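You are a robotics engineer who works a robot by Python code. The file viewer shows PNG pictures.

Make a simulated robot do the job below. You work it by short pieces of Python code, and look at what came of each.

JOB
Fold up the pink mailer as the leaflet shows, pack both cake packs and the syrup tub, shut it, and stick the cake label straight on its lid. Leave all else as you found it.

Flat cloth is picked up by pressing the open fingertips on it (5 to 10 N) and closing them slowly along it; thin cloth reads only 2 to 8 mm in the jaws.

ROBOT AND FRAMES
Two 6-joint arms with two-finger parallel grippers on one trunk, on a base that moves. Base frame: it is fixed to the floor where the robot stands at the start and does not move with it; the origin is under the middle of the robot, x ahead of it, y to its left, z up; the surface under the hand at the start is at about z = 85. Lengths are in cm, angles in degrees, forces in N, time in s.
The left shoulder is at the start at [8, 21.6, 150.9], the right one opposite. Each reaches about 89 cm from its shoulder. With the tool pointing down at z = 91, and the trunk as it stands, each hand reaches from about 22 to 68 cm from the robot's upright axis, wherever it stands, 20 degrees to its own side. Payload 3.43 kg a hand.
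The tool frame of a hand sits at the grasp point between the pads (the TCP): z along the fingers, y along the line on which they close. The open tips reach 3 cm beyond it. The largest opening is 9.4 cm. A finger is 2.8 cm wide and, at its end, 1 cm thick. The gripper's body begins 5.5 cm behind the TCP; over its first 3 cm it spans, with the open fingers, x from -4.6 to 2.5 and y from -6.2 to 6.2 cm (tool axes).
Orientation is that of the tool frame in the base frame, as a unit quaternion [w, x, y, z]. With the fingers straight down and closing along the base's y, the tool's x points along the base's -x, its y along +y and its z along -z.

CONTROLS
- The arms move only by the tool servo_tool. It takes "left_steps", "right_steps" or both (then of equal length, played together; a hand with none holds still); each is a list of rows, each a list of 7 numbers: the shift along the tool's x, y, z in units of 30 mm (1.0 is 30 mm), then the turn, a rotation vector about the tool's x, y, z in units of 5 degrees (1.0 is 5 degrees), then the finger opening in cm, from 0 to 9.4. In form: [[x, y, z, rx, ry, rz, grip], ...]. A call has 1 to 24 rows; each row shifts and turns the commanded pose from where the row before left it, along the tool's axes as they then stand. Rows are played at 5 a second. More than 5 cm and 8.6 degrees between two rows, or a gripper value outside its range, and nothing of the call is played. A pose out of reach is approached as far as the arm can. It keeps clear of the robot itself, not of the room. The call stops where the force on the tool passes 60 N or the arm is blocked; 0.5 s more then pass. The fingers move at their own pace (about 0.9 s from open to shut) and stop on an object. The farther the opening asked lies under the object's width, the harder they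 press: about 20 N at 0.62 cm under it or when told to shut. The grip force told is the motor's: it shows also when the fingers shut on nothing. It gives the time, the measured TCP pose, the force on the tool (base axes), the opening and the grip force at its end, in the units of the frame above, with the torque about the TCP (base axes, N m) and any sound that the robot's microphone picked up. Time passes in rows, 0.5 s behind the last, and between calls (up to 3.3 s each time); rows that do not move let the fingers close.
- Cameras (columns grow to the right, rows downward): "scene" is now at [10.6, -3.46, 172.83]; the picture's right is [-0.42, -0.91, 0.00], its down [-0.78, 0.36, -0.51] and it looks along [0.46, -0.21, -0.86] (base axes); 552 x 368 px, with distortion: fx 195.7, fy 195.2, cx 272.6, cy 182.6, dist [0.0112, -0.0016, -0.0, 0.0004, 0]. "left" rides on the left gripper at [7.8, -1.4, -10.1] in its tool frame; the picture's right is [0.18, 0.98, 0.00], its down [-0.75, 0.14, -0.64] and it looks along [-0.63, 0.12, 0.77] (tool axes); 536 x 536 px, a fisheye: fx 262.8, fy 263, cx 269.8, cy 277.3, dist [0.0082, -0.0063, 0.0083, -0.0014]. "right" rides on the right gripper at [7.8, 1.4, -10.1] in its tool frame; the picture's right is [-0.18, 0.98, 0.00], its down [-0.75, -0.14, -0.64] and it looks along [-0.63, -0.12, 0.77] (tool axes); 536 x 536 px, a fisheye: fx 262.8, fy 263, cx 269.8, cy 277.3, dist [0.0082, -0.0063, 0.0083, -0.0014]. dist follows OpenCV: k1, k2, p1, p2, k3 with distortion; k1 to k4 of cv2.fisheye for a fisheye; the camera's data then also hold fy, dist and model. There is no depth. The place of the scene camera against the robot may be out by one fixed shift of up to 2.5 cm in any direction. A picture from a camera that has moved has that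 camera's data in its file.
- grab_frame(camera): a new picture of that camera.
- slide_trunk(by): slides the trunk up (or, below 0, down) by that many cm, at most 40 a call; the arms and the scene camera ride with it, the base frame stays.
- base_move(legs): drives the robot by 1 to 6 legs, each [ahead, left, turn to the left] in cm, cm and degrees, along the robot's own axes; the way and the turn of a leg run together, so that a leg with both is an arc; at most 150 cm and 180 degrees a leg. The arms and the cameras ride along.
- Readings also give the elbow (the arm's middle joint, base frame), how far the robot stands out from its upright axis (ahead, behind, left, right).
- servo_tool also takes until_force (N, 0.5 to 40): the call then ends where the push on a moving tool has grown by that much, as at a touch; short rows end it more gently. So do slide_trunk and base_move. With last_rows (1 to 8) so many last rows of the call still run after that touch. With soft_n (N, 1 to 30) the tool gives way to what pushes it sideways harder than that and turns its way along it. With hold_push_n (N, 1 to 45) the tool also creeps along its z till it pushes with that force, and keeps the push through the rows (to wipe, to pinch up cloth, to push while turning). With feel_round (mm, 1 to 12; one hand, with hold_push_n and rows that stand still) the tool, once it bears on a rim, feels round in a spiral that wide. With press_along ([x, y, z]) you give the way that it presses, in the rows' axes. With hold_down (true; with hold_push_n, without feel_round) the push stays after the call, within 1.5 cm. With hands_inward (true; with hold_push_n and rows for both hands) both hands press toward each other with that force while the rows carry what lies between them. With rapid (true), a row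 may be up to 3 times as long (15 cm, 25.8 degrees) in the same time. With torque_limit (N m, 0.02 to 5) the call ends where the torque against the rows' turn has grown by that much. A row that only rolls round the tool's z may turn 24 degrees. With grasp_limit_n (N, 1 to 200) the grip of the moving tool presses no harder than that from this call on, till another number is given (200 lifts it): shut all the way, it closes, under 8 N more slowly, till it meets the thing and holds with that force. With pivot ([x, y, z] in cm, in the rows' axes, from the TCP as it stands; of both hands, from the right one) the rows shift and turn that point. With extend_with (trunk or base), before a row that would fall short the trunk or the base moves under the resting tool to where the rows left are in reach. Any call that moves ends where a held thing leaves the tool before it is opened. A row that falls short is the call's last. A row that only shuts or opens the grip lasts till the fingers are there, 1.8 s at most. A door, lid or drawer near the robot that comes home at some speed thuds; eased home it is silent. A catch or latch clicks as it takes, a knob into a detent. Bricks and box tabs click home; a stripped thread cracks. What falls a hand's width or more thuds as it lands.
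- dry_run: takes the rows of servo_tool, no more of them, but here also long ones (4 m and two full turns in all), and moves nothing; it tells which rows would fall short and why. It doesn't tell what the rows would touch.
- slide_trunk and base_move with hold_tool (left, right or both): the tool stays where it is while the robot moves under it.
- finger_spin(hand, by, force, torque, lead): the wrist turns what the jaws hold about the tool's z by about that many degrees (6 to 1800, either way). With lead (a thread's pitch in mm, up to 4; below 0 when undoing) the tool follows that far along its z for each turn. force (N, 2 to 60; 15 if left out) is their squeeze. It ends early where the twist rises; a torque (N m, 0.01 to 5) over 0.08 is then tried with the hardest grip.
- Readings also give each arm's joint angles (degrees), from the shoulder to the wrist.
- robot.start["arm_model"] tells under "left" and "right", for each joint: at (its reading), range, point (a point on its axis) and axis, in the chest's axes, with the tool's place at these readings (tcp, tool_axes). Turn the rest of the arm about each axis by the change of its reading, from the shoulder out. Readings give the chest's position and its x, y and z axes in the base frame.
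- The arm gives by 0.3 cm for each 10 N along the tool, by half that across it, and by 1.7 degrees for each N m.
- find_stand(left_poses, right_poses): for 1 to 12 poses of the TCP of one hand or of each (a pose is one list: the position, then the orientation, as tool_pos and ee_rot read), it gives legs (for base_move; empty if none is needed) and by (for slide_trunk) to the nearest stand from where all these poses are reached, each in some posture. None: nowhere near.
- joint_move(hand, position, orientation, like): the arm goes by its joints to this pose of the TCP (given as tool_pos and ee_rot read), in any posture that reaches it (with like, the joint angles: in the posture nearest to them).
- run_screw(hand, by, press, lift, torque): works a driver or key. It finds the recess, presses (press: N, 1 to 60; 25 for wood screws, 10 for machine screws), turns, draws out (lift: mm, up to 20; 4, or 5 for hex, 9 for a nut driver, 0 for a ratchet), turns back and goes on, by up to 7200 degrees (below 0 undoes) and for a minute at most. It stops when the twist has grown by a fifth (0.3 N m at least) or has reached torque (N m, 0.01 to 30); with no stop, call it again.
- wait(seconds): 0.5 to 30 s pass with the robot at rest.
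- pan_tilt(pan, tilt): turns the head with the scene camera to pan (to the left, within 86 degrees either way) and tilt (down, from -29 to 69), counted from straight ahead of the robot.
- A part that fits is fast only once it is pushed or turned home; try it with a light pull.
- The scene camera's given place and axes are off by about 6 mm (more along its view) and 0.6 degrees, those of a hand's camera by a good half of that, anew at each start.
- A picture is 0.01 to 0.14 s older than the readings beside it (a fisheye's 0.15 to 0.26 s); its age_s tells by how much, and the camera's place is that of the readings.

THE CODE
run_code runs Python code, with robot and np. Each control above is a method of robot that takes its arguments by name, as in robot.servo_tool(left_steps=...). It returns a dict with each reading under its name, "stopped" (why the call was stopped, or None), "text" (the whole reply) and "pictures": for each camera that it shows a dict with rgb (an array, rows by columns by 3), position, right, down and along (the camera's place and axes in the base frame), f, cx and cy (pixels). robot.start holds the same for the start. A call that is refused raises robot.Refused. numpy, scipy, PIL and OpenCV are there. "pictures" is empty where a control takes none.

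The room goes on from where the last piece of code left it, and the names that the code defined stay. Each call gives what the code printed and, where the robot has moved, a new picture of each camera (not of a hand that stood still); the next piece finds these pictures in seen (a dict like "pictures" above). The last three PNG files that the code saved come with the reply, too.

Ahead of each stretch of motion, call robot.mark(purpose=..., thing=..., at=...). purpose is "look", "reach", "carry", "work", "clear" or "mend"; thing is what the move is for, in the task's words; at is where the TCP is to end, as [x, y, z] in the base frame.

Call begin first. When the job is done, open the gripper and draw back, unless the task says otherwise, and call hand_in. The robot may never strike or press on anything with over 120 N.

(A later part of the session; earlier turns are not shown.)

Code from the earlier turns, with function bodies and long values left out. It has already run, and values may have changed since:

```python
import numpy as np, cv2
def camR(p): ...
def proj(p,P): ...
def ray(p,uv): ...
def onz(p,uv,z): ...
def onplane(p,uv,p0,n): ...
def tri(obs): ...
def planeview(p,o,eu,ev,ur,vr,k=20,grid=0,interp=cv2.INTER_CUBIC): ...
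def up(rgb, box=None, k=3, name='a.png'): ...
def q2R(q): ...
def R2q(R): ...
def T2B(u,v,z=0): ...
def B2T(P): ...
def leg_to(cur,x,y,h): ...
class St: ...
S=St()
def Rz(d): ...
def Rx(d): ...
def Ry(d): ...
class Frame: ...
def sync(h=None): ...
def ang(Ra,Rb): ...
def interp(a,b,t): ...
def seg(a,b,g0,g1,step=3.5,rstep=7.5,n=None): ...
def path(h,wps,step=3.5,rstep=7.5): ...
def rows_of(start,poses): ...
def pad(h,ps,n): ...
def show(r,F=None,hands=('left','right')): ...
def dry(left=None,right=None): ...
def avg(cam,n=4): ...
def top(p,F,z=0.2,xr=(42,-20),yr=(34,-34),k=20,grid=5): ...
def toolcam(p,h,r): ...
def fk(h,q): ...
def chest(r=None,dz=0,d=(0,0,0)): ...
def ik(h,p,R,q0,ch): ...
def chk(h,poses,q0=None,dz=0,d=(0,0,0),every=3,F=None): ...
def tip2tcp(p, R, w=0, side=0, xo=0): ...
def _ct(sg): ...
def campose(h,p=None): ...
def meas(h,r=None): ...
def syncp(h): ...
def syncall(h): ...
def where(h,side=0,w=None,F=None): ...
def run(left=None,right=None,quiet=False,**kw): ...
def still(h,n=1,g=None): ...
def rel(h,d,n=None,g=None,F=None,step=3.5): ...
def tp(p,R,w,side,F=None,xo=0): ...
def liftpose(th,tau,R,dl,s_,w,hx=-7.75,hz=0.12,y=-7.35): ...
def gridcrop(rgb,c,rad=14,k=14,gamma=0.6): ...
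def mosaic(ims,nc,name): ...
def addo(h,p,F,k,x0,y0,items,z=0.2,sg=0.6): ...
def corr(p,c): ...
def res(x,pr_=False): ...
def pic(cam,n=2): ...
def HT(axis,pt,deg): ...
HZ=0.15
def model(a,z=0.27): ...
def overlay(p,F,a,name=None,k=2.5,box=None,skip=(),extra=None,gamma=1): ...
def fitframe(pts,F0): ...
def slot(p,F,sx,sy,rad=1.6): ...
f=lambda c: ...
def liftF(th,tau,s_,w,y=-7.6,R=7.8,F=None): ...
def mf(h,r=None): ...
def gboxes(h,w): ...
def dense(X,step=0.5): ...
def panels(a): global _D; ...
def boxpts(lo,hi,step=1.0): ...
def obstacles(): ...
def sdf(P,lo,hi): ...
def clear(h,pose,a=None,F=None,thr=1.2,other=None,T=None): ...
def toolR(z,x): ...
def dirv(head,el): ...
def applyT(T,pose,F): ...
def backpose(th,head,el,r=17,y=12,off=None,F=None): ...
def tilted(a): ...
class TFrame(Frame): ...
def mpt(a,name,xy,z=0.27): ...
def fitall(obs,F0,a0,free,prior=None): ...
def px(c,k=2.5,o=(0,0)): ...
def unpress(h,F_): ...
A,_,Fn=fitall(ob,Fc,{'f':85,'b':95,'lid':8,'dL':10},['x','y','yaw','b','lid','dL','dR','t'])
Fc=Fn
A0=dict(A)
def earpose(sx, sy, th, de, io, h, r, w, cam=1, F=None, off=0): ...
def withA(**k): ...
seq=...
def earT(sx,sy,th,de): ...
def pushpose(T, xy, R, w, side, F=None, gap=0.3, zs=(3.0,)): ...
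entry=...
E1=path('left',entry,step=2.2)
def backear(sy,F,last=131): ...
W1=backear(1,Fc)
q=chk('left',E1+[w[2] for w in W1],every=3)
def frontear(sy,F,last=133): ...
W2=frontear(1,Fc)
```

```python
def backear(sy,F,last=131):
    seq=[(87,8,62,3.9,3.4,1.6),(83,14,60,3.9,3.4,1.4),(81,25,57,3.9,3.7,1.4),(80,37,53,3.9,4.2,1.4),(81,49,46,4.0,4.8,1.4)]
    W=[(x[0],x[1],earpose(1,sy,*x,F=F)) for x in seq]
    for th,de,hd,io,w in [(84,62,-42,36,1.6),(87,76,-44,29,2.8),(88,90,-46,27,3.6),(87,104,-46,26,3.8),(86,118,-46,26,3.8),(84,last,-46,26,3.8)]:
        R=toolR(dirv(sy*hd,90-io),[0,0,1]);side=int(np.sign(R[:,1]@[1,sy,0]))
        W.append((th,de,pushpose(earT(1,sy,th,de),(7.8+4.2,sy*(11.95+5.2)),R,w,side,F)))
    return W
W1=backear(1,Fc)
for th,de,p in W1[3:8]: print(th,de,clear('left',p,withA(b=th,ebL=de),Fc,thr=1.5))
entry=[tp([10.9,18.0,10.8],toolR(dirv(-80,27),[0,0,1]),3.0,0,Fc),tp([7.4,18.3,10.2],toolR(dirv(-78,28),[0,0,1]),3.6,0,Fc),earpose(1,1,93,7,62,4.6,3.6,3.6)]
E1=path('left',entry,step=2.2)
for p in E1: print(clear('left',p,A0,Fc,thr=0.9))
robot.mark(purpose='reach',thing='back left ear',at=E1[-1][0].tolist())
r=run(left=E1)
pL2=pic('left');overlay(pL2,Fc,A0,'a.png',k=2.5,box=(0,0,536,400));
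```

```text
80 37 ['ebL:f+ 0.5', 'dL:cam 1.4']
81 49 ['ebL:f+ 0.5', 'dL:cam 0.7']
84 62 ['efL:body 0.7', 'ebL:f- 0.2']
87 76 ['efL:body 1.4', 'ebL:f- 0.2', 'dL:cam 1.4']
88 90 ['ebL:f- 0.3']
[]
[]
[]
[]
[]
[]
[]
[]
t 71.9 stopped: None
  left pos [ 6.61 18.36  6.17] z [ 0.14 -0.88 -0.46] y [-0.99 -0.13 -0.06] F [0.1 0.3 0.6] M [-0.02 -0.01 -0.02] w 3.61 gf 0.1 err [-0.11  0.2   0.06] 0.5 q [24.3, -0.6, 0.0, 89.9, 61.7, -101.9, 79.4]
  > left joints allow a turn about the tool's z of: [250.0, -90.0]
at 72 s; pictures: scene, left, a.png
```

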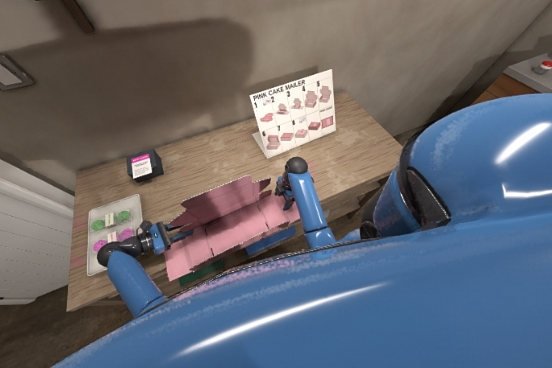

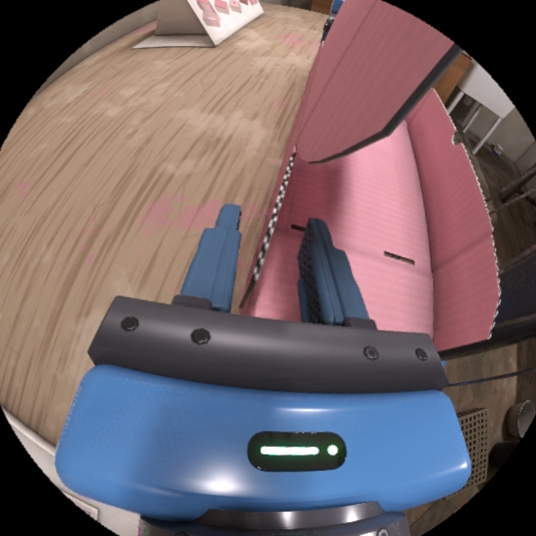

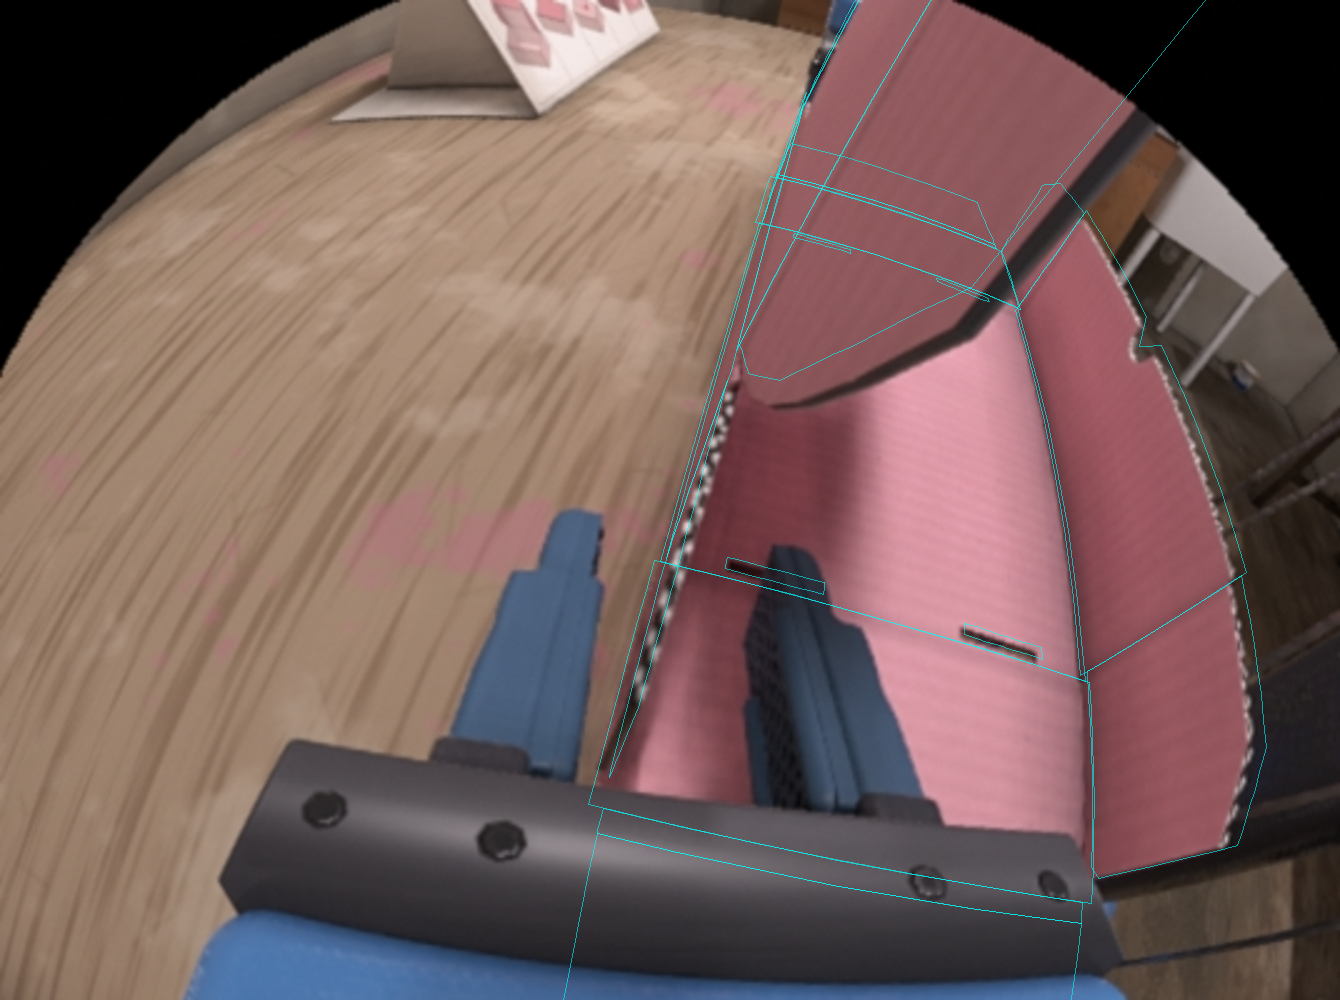

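```python
Fc=fitframe([slot(pL2,Fc,-1,1,rad=1.0)]+[(pL2,px((1096,880)),[-8.15,19.4,0.3])][:0]+[slot(pic('right'),Fc,1,-1)],Fc);S.F=Fc
syncp('left');W1=backear(1,Fc)
ps=path('left',[w[2] for w in W1[:5]],rstep=8.2)
robot.mark(purpose='work',thing='fold in the back left ear',at=ps[-1][0].tolist())
r=run(left=ps+ps[-1:]*2);print(mf('left'),mf('right'))
pL2=pic('left');A0['f']=88;overlay(pL2,Fc,withA(b=83,ebL=49),'a.png',k=2.5,box=(0,0,536,400));
```

```text
slot -1 1 [0.23 0.2  0.  ] [3.2 0.6]
slot 1 -1 [-0.29  0.11  0.  ] [3.35 0.65]
frame shift [-0.04  0.13 -1.28] res [ 0.   0.2 -0.1 -0.3]
t 74.8 stopped: None
  left pos [ 3.48 16.58  7.2 ] z [ 0.43 -0.47 -0.77] y [-0.65 -0.76  0.1 ] F [0.5 0.1 0.1] M [ 0.01  0.03 -0.02] w 1.44 gf 0.7 err [-0.09  0.07  0.22] 0.1 q [10.3, -18.0, 0.0, 119.5, 33.1, -79.8, 132.0]
  > left joints allow a turn about the tool's z of: [300.0, -40.0]
[ 0.73 -0.92 -0.63] [-2.36 -2.11 26.62]
at 75 s; pictures: scene, left, a.png
```

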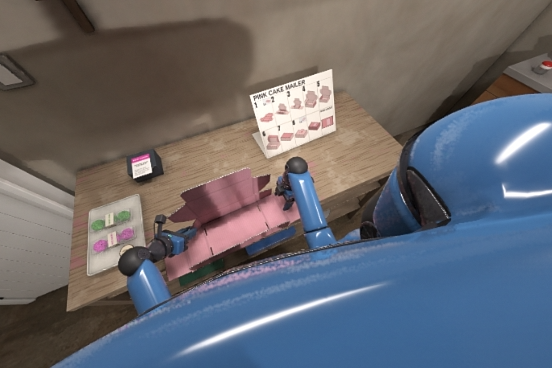

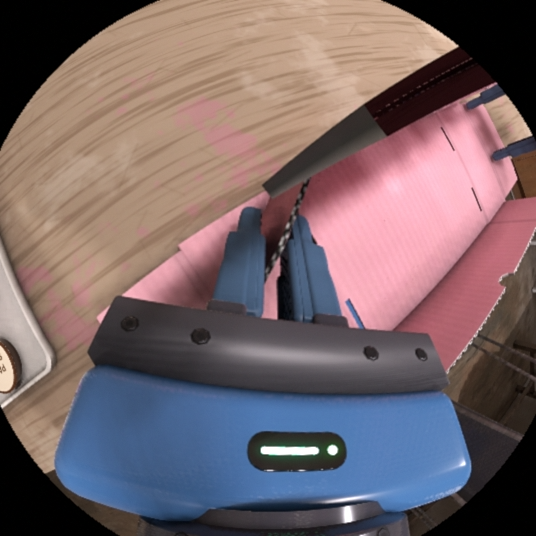

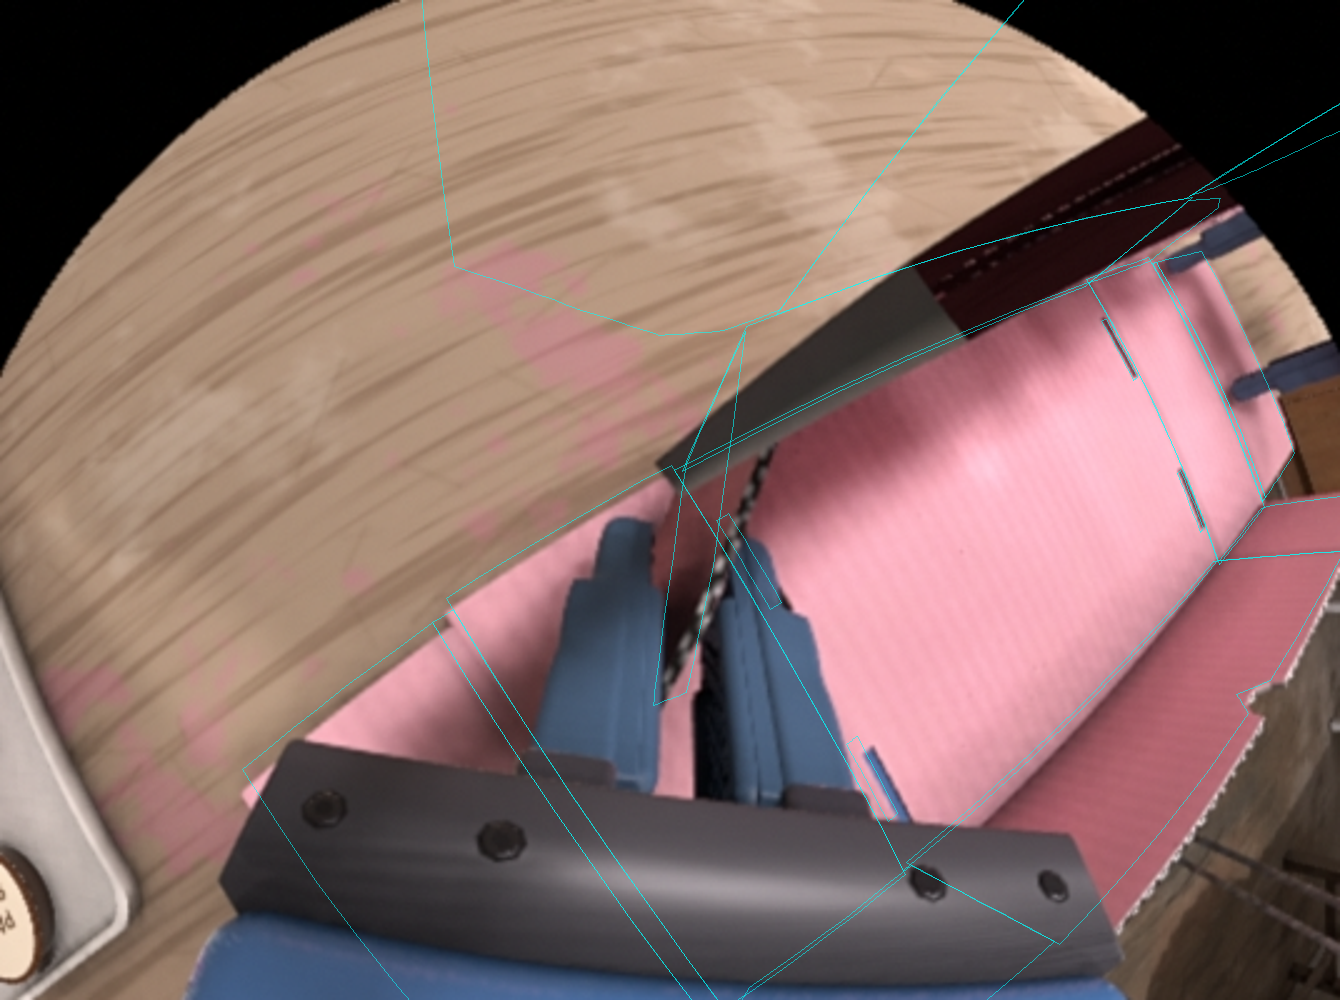

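```python
Fc=Frame(Fc.P([-0.2,0,0]),Fc.deg+0.8);S.F=Fc
W1=backear(1,Fc)
for th,de,p in W1[5:]: print(th,de,clear('left',p,withA(b=91,ebL=de),Fc,thr=1.2))
ps=path('left',[w[2] for w in W1[5:]],rstep=8.2)
robot.mark(purpose='work',thing='fold in the back left ear',at=ps[-1][0].tolist())
r=run(left=ps+ps[-1:]*2);print(mf('left'),mf('right'))
pL2=pic('left');overlay(pL2,Fc,withA(b=84,ebL=131),'a.png',k=2.5,box=(0,0,536,400));
```

```text
84 62 ['efL:body 0.6', 'ebL:f+ 0.2', 'dL:cam -0.1']
87 76 ['ebL:f- 0.3', 'dL:cam 0.1']
88 90 ['lid:cam 0.7', 'ebL:f- 0.2', 'dL:cam 0.6']
87 104 ['lid:cam 0.4', 'ebL:f- 0.2', 'dL:cam 1.0']
86 118 ['lid:cam 0.1', 't:cam 0.9', 'ebL:f- 0.1']
84 131 ['lid:cam -0.3', 't:cam 0.3', 'ebL:f- -0.1']
t 76.4 stopped: None
  left pos [0.42 9.21 7.08] z [ 0.31 -0.33 -0.89] y [-0.72 -0.7   0.01] F [-1.9  4.1  0.7] M [-0.33 -0.04  0.12] w 3.8 gf 0.4 err [-0.23  0.2   0.24] 0.9 q [-15.3, -18.7, 0.0, 124.1, 13.2, -82.2, 151.8]
  > left joints allow a turn about the tool's z of: [320.0, -20.0]
[-0.96  2.53  1.19] [-2.63 -3.61 25.92]
at 76 s; pictures: scene, left, a.png
```

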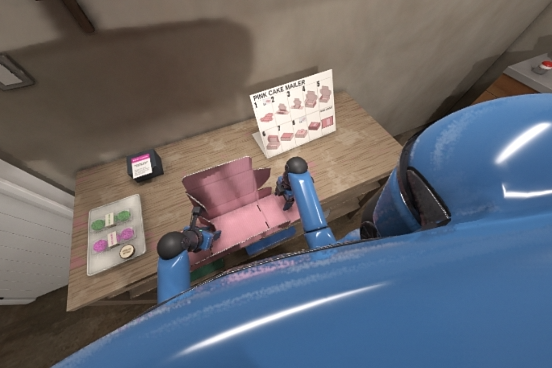

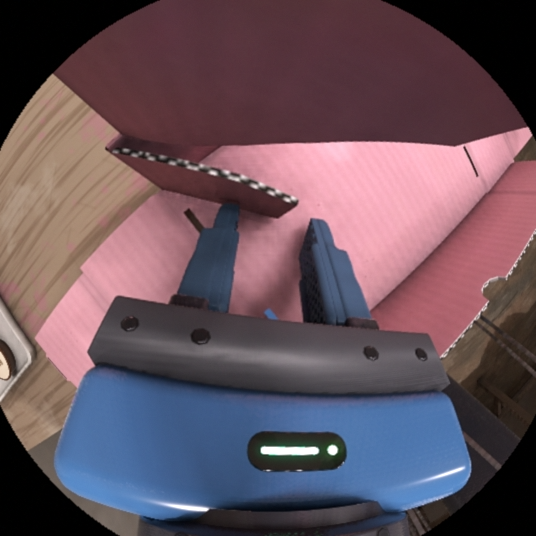

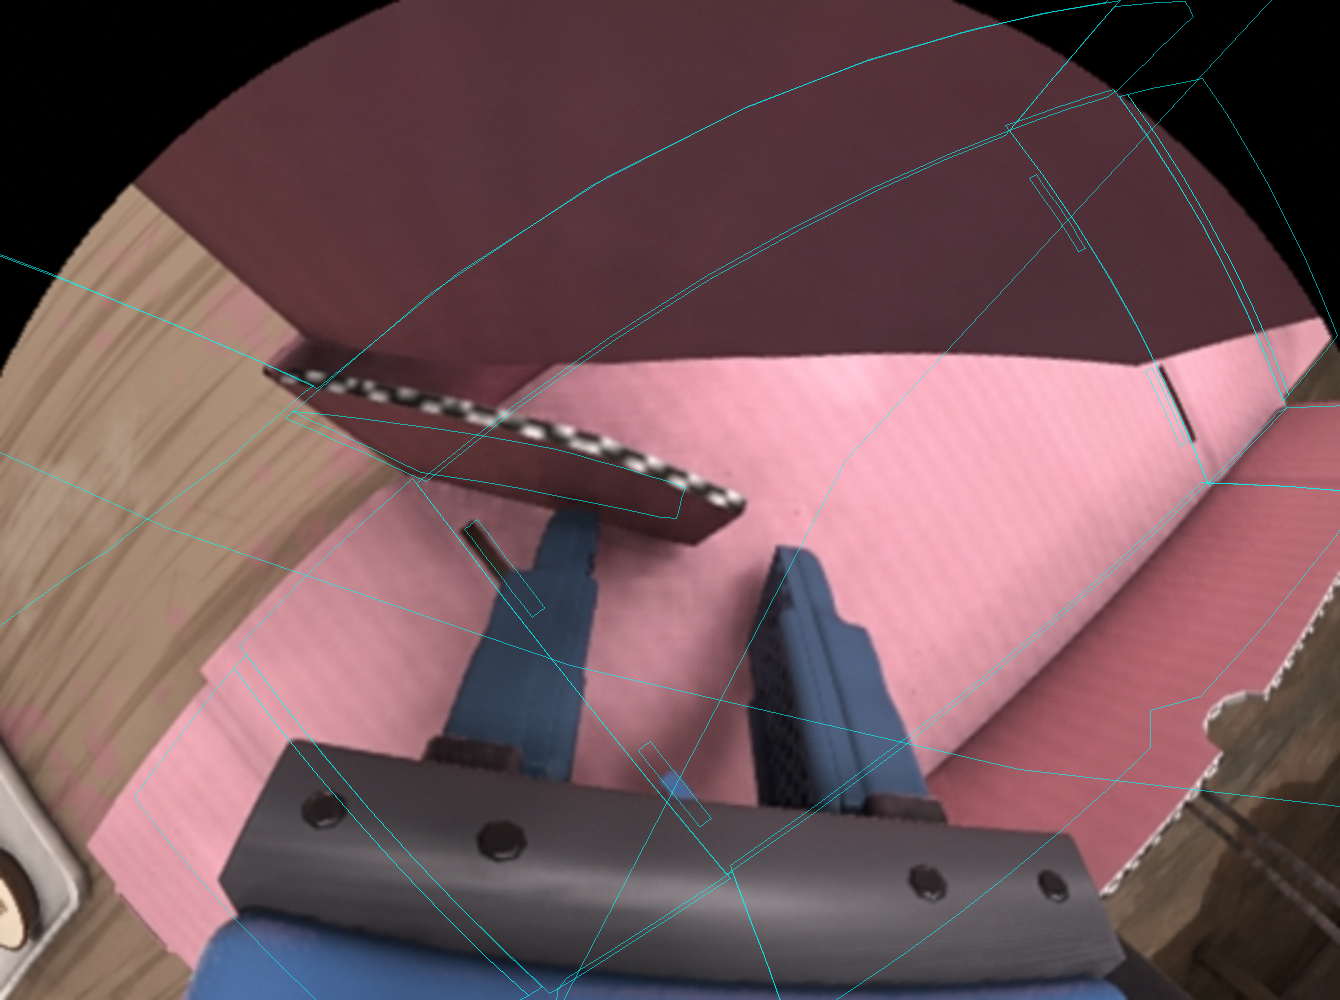

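```python
ps2=pic('scene');overlay(ps2,Fc,withA(b=84,ebL=131,dL=70),'c.png',k=8,box=(150,135,310,290));
up(ps2['rgb'],(150,135,310,290),8,'b.png');
pr2=pic('right');overlay(pr2,Fc,withA(b=84,ebL=131,dL=70),'a.png',k=2.5,box=(0,100,536,536));
```

```text
at 76 s; pictures: c.png, b.png, a.png
```

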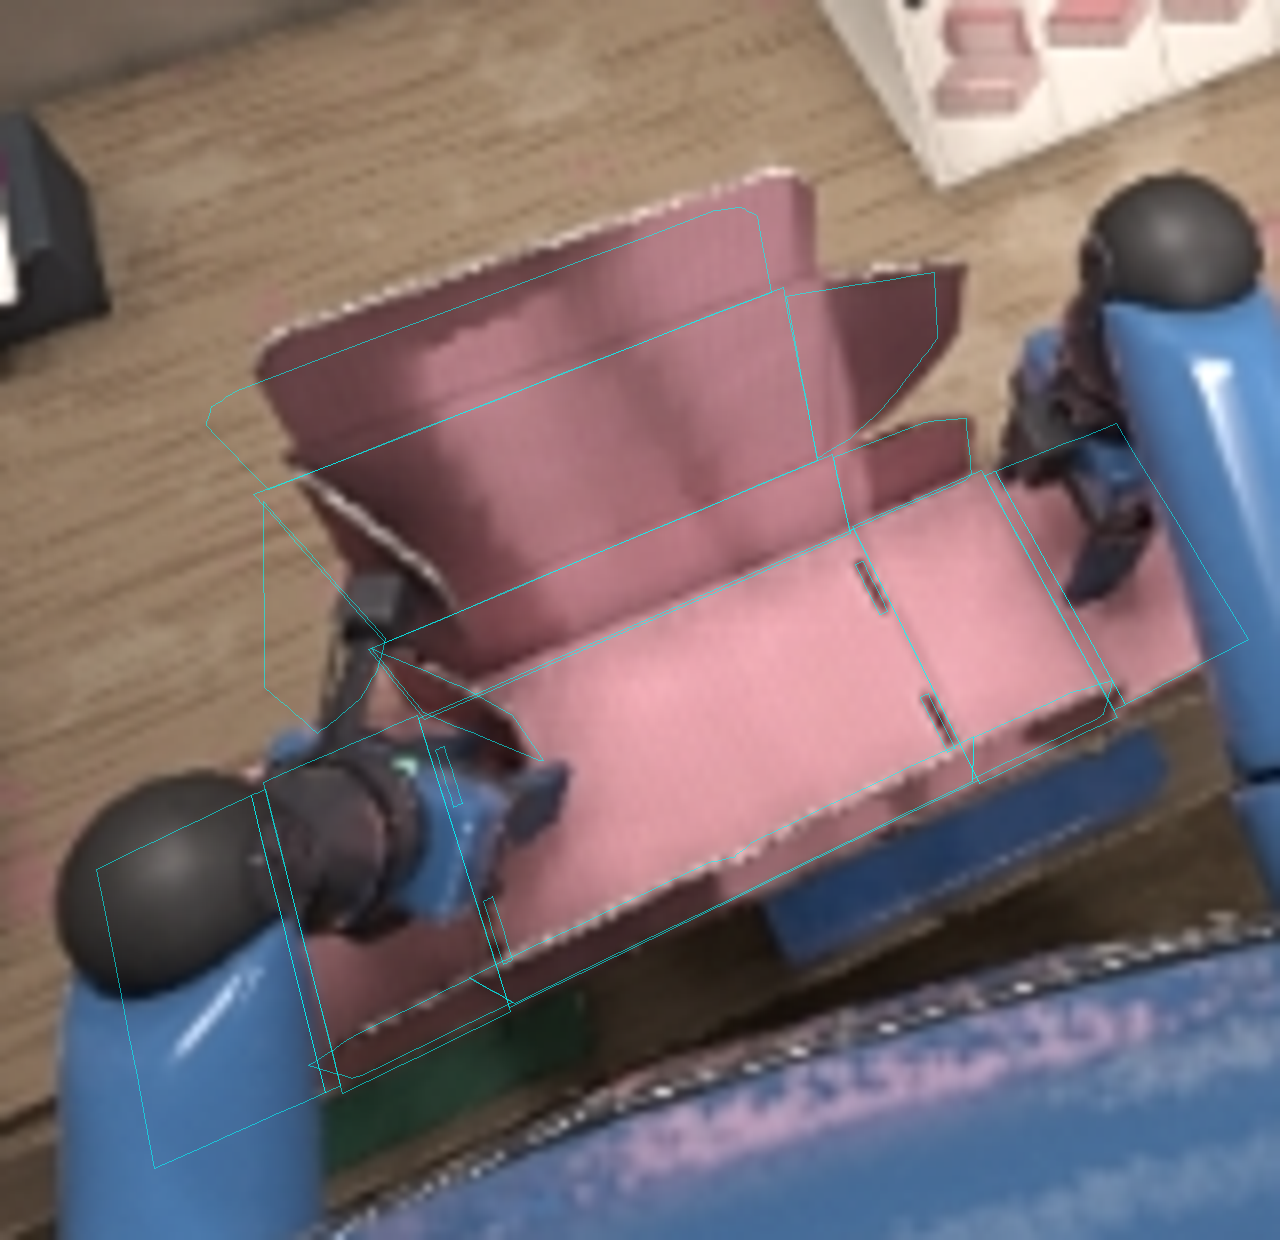

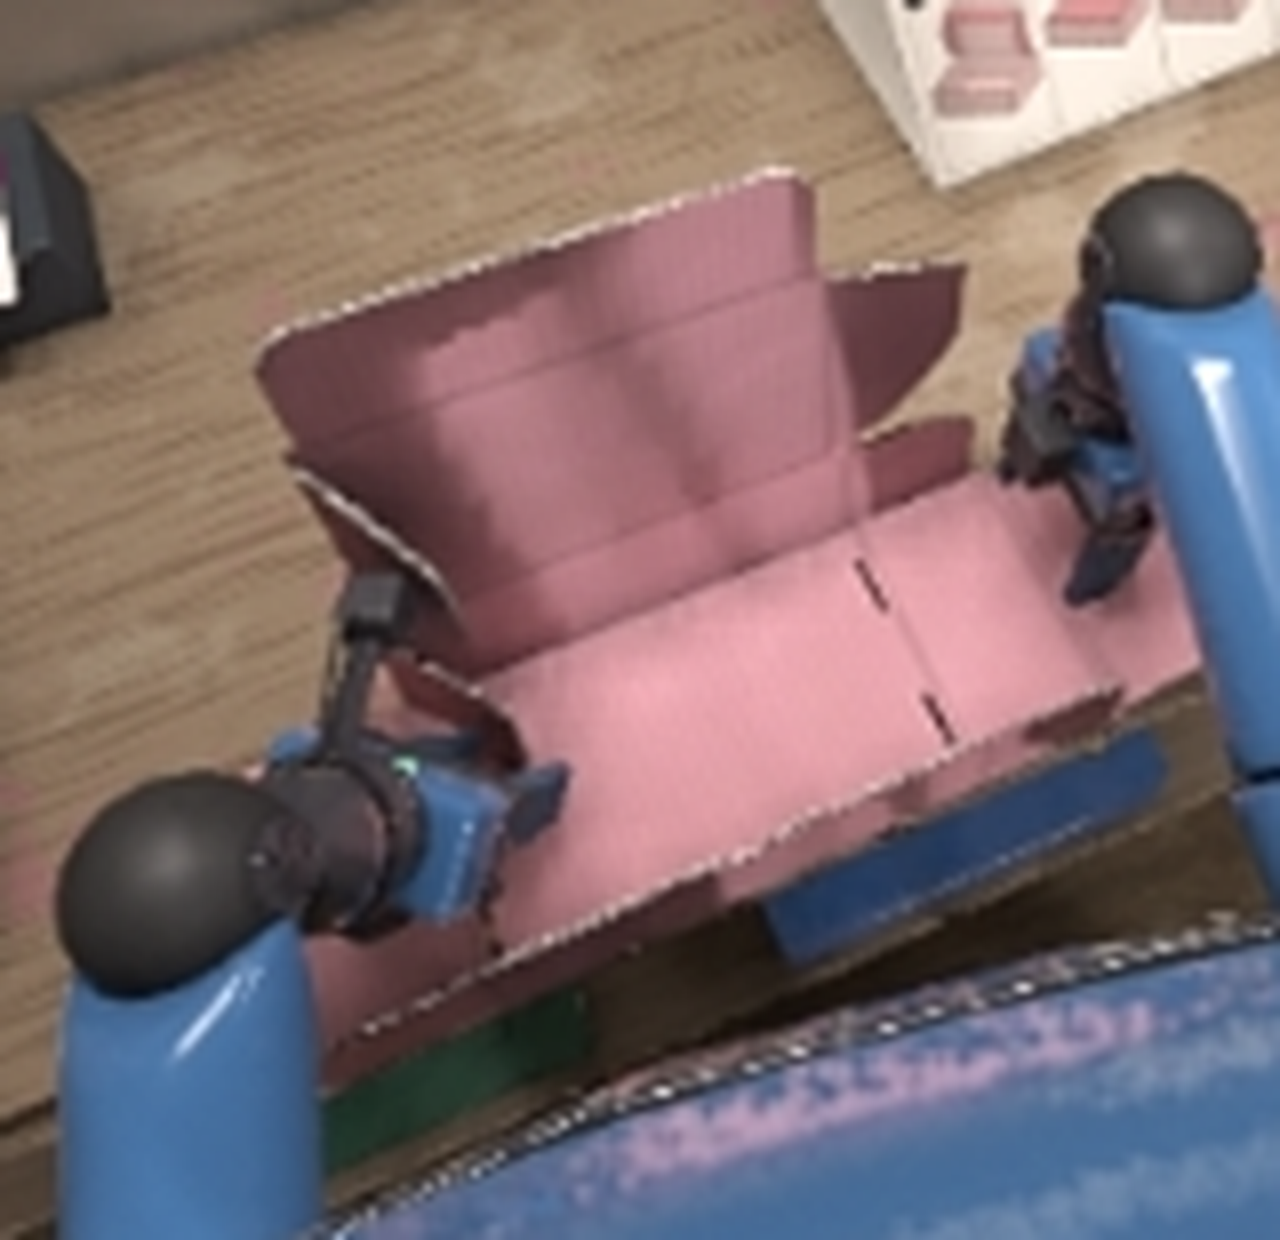

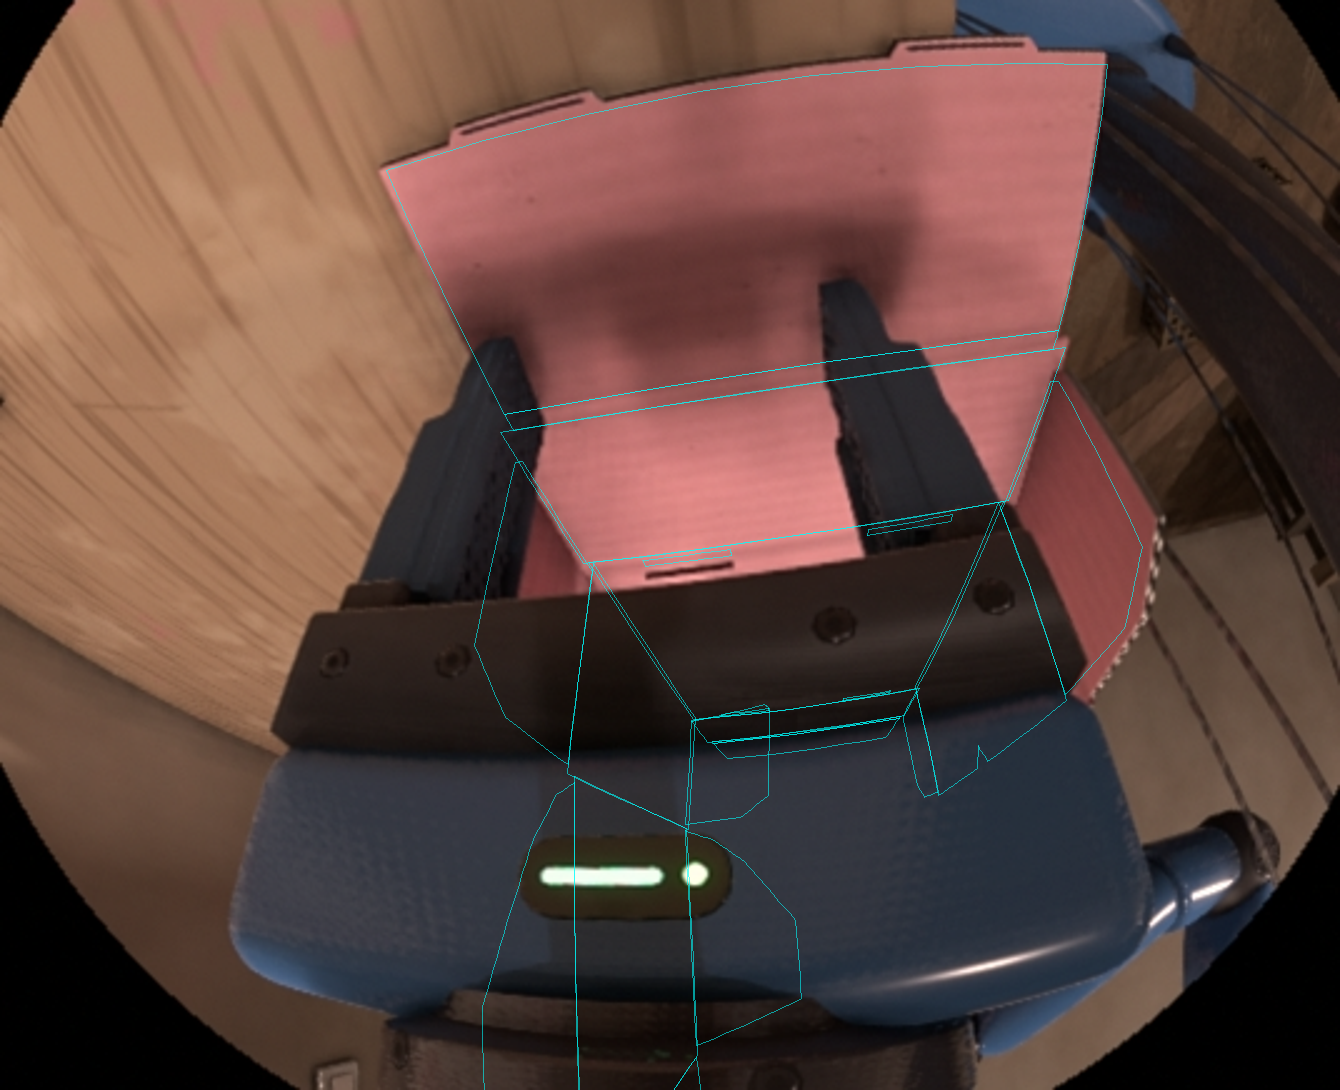

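```python
ps=path('left',[W1[9][2],W1[8][2],W1[7][2],W1[6][2]],rstep=8.2)
last=ps[-1]
ps+=seg(last[:2],(last[0]+Fc.R@np.array([-1.2,2.5,1.5]),last[1]),3,3.0,n=1)
for p in ps: print(clear('left',p,withA(b=91,ebL=85,dL=80),Fc,thr=0.6))
robot.mark(purpose='clear',thing='back left ear',at=ps[-1][0].tolist())
r=run(left=ps+ps[-1:]*2);print(mf('left'),mf('right'))
pL2=pic('left');ps2=pic('scene')
Ag=withA(b=90,ebL=87,dL=80,f=86)
overlay(pL2,Fc,Ag,'a.png',k=2.5,box=(0,0,536,400));overlay(ps2,Fc,Ag,'c.png',k=8,box=(150,135,310,290));
```

```text
['lid:cam 0.1', 'ebL:f-u -0.7', 'dL:f-u 0.6', 'dL:body -0.8']
['lid:cam 0.4', 'ebL:f- -0.6', 'dL:cam -1.3']
['ebL:f- -0.1', 'dL:cam -1.8']
['ebL:f+ 0.1', 'dL:cam -0.6']
[]
t 78.0 stopped: None
  left pos [-1.29 16.95  8.38] z [ 0.35 -0.34 -0.87] y [-0.7  -0.72  0.  ] F [ 0.2  0.3 -0.4] M [ 0.05 -0.01 -0.01] w 2.98 gf 0.0 err [-0.24  0.1   0.32] 0.4 q [5.4, -24.2, 0.0, 129.7, 21.5, -85.5, 133.8]
  > left joints allow a turn about the tool's z of: [300.0, -30.0]
[-0.28  0.32  0.57] [-2.13 -2.42 26.08]
at 78 s; pictures: scene, left, a.png, c.png
```

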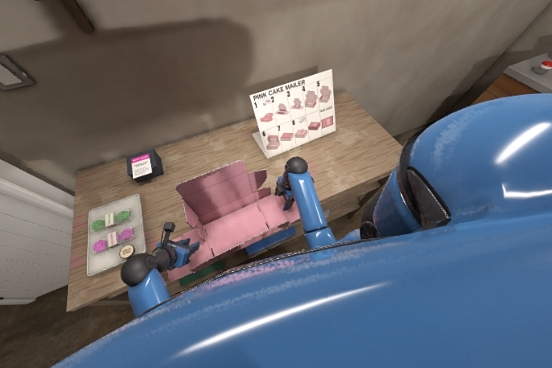

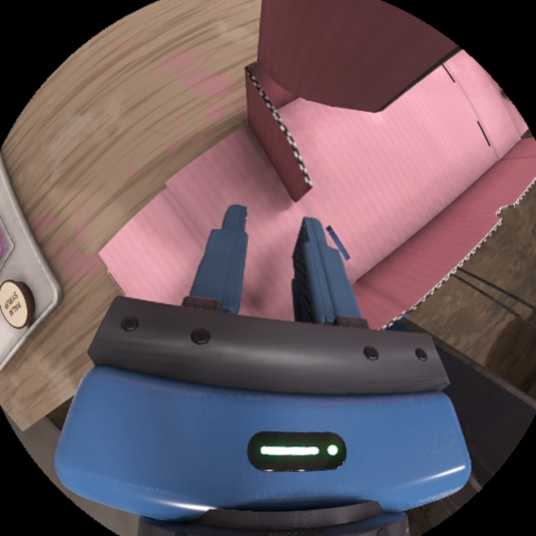

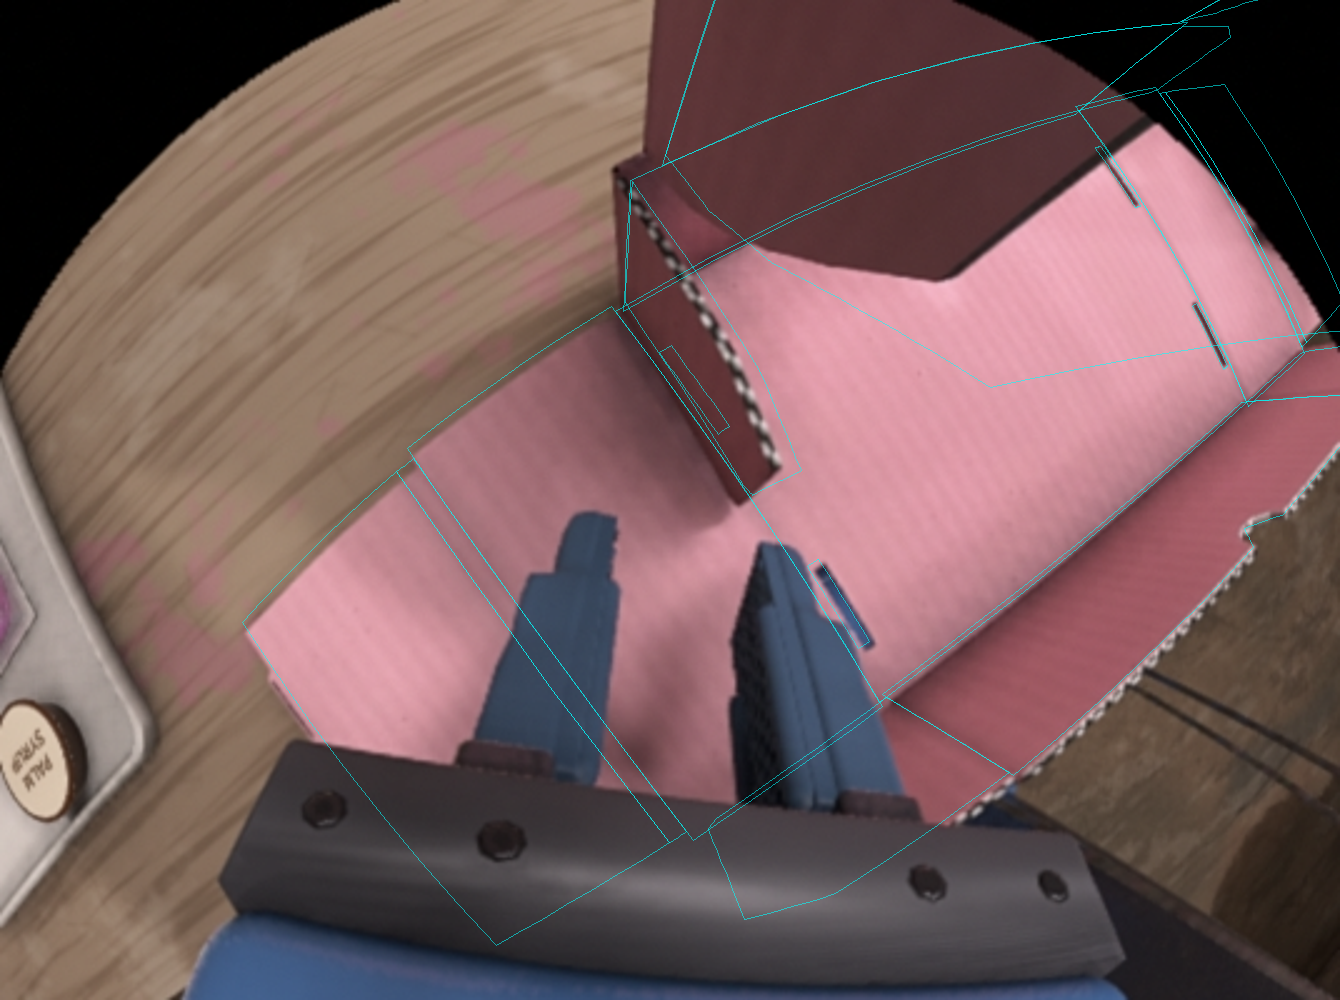

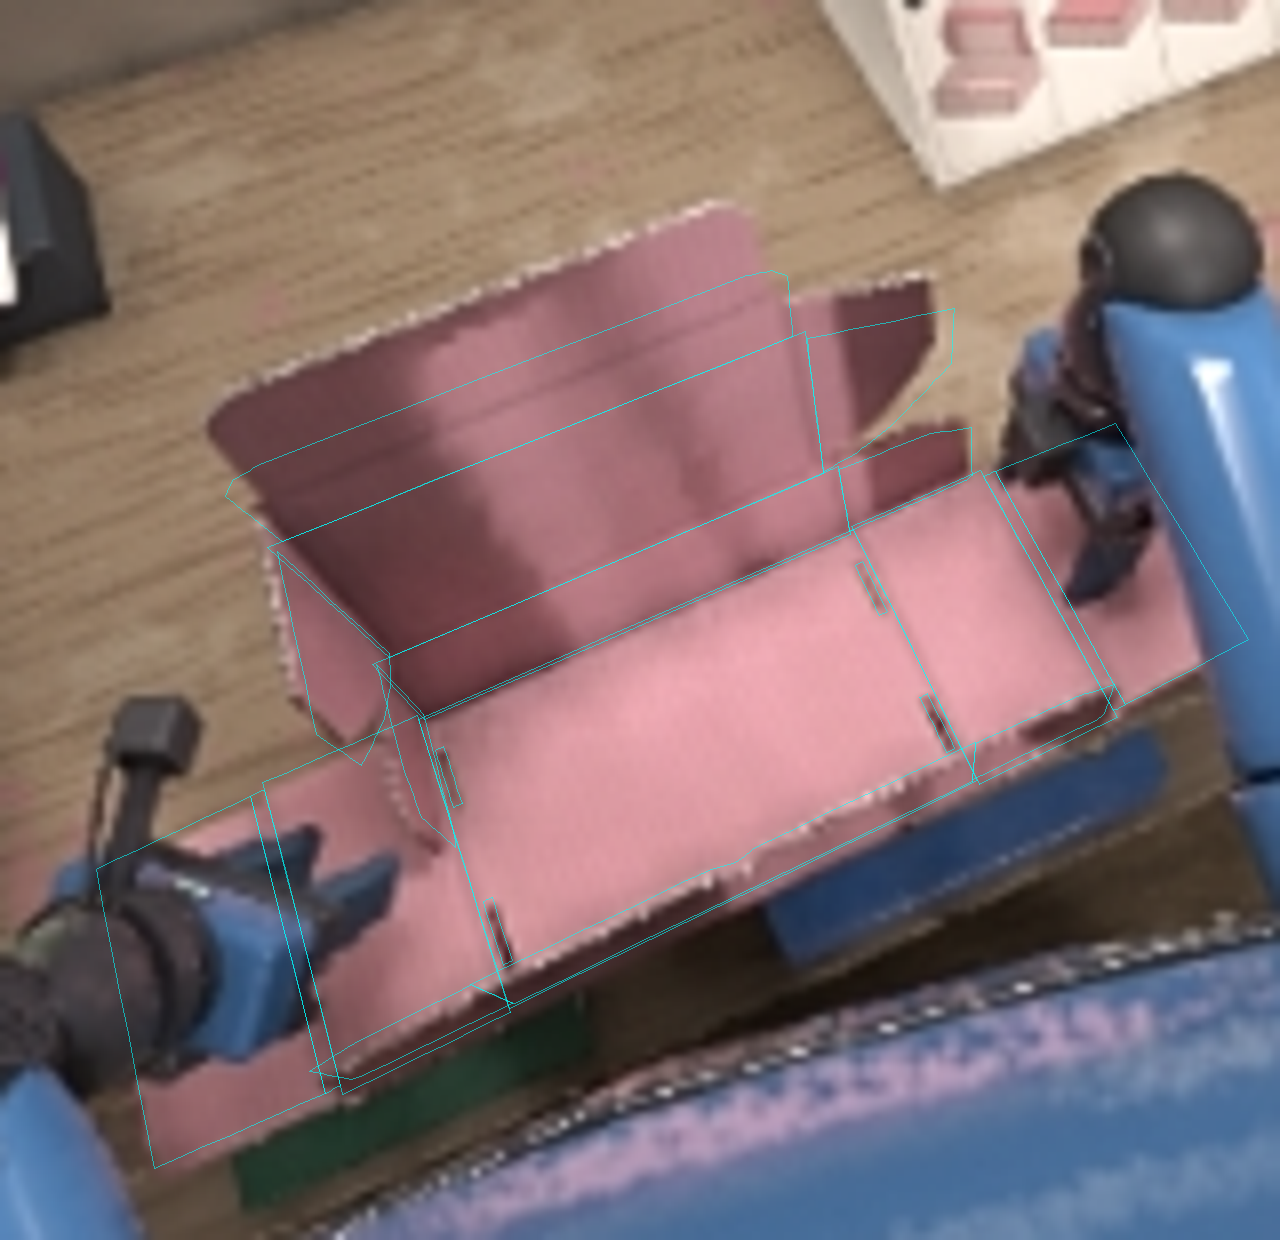

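```python
A0=dict(f=86,b=87,lid=3,t=3,ebL=84,dL=78,dR=0)
def frontear(sy,F,last=134):
    seq=[(84,3,14,1.5),(83,16,10,1.4),(82,31,4,1.4),(82,46,-3,1.4),(83,61,-9,1.4),(84,76,-13,1.4),(85,91,-14,1.4),(85,106,-13,1.4),(84,120,-10,1.4),(83,last,-8,1.4)]
    return [(th,de,earpose(-1,sy,th,de,io,3.8,4.9+0.5*min(1,de/60),w,F=F)) for th,de,io,w in seq]
W2=frontear(1,Fc)
syncp('left')
ent=[tp([-2.5,17.0,9.6],toolR(dirv(-60,68),[0.5,-0.87,0]),3,0,Fc),earpose(-1,1,88,6,15,9.6,5.6,3.2),earpose(-1,1,86,3,14,4.0,4.9,3.0)]
E2=path('left',ent,rstep=8)
for p in E2: print(clear('left',p,A0,Fc,thr=0.9))
for th,de,p in W2: print(th,de,clear('left',p,withA(f=th,efL=de),Fc,thr=1.5))
chk('left',E2+[w[2] for w in W2],every=2)
```

```text
[]
[]
[]
[]
[]
[]
[]
[]
['efL:f+ 0.7']
[]
84 3 ['efL:f- 0.6']
83 16 ['efL:f+u 0.5']
82 31 ['efL:f+ 0.5']
82 46 ['efL:f+ 0.5', 'dL:body 0.9']
83 61 ['efL:f+ 0.5', 'dL:body 1.2']
84 76 ['efL:f+u 0.5']
85 91 ['efL:f+ 0.5']
85 106 ['efL:f- 0.5']
84 120 ['efL:f+u 0.5', 'dL:body 0.5']
83 134 ['f:f-u 0.7', 'efL:f-u 0.5']
0 [  6. -22. 132.  21. -93. 130.] e0.00 mg15 dq7 elb [-39.  22.  21.] wr [-8. 24. 28.] 
2 [   7.  -19.  136.   21. -106.  122.] e0.00 mg9 dq7 elb [-37.  22.  20.] wr [-7. 25. 31.] 
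4 [   6.  -19.  137.   20. -112.  109.] e0.00 mg3 dq7 elb [-37.  22.  20.] wr [-7. 24. 32.] 
5 [   6.  -19.  137.   19. -114.  102.] e0.00 mg1 dq7 elb [-37.  22.  20.] wr [-7. 24. 32.] BAD
6 [   5.  -19.  138.   18. -116.   95.] e0.00 mg-1 dq7 elb [-37.  22.  20.] wr [-7. 24. 32.] BAD
7 [   4.  -20.  138.   17. -118.   89.] e0.00 mg-3 dq6 elb [-37.  22.  20.] wr [-8. 24. 32.] BAD
8 [   3.  -23.  135.   16. -110.   89.] e0.00 mg5 dq8 elb [-39.  22.  21.] wr [-8. 23. 30.] 
10 [   1.  -27.  132.   14. -100.   89.] e0.00 mg15 dq3 elb [-42.  23.  22.] wr [-10.  23.  27.] 
12 [ -12.  -22.  131.    2. -102.   72.] e0.00 mg13 dq9 elb [-39.  25.  21.] wr [-8. 18. 28.] 
14 [-26. -22. 130. -11. -97.  54.] e0.00 mg17 dq10 elb [-37.  27.  21.] wr [-10.  13.  27.] 
16 [-29. -22. 129.  -9. -90.  28.] e0.00 mg18 dq15 elb [-38.  28.  21.] wr [-10.  12.  27.] 
18 [-29. -20. 129.  -3. -93.  -0.] e0.00 mg18 dq13 elb [-36.  27.  21.] wr [-9. 11. 27.] 
19 [-31. -20. 128.  -2. -95. -12.] e0.00 mg19 dq12 elb [-36.  27.  20.] wr [-10.  10.  27.]
at 78 s; pictures: none, as the robot has not moved
```

```python
def frontear(sy,F,last=134):
    seq=[(84,3,24,1.5),(83,16,16,1.4),(82,31,5,1.4),(82,46,-6,1.4),(83,61,-13,1.4),(84,76,-16,1.4),(85,91,-17,1.4),(85,106,-17,1.4),(84,120,-17,1.4),(83,last,-15,1.4)]
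    return [(th,de,earpose(-1,sy,th,de,io,3.8,4.7+1.2*min(1,de/70),w,F=F)) for th,de,io,w in seq]
W2=frontear(1,Fc)
ent=[tp([-3.0,17.3,8.6],toolR(dirv(-68,60),[0.37,-0.93,0]),3,0,Fc),earpose(-1,1,88,6,27,8.9,6.3,3.2),earpose(-1,1,86,3,25,4.0,4.7,3.0)]
E2=path('left',ent,rstep=8)
for p in E2: print(clear('left',p,A0,Fc,thr=0.9),end=' ')
for th,de,p in W2: print(th,de,clear('left',p,withA(f=th,efL=de),Fc,thr=1.5))
chk('left',E2+[w[2] for w in W2],every=3)
robot.mark(purpose='reach',thing='front left ear',at=E2[-1][0].tolist())
r=run(left=E2)
pL2=pic('left');overlay(pL2,Fc,A0,'a.png',k=2.5,box=(0,0,536,400));
```

```text
[] [] [] [] [] [] [] [] ['efL:f+ 0.6'] [] 84 3 ['efL:f+ 0.6']
83 16 ['efL:f- 0.5']
82 31 ['efL:f- 0.5']
82 46 ['efL:f- 0.5', 'dL:body 0.9']
83 61 ['efL:f+ 0.5']
84 76 ['efL:f- 0.5', 'ebL:f- 1.4']
85 91 ['efL:f-u 0.5', 'ebL:f+ 1.4']
85 106 ['efL:f+ 0.5']
84 120 ['f:f-u 1.5', 'efL:f+u 0.5', 'dL:body 1.1']
83 134 ['f:f-u 0.7', 'efL:f-u 0.5']
0 [  8. -23. 131.  24. -90. 127.] e0.00 mg16 dq7 elb [-39.  21.  21.] wr [-8. 25. 27.] 
3 [  16.  -20.  132.   31. -106.  107.] e0.00 mg9 dq6 elb [-37.  20.  20.] wr [-7. 28. 29.] 
5 [  17.  -19.  132.   31. -113.   94.] e0.00 mg2 dq6 elb [-37.  20.  20.] wr [-7. 29. 29.] BAD
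6 [  18.  -19.  133.   31. -117.   87.] e0.00 mg-2 dq6 elb [-36.  20.  20.] wr [-7. 29. 30.] BAD
7 [  17.  -18.  133.   30. -120.   81.] e0.00 mg-5 dq6 elb [-36.  20.  20.] wr [-7. 29. 30.] BAD
9 [  13.  -24.  128.   26. -105.   81.] e0.00 mg10 dq7 elb [-40.  20.  21.] wr [-9. 27. 25.] 
12 [ -11.  -22.  131.    3. -103.   71.] e0.00 mg12 dq13 elb [-38.  25.  21.] wr [-8. 18. 28.] 
15 [-30. -23. 129. -14. -89.  44.] e0.00 mg18 dq13 elb [-38.  28.  21.] wr [-11.  12.  26.] 
18 [-29. -24. 130.  -3. -83.  -0.] e0.00 mg17 dq14 elb [-39.  28.  21.] wr [-11.  12.  26.] 
19 [-30. -24. 130.  -0. -86. -14.] e0.00 mg17 dq13 elb [-38.  28.  21.] wr [-11.  12.  26.] 
t 79.8 stopped: None
  left pos [-6.36 19.15 11.18] z [ 0.04 -0.46 -0.89] y [-1.   -0.02 -0.04] F [ 0.7 -0.2  0.6] M [ 0.04 -0.01  0.  ] w 3.19 gf 0.0 err [1.59 1.24 4.31] 5.1 q [17.1, -19.6, 0.0, 132.4, 30.0, -115.0, 87.2]
  > left hand out of reach, approached as far as the arm can: row 8 (row 8: joint 5 at its end (1 is at the shoulder); short by 1.0 cm and 7.0 degrees)
  > left joints allow a turn about the tool's z of: [260.0, -80.0]
at 80 s; pictures: scene, left, a.png
```

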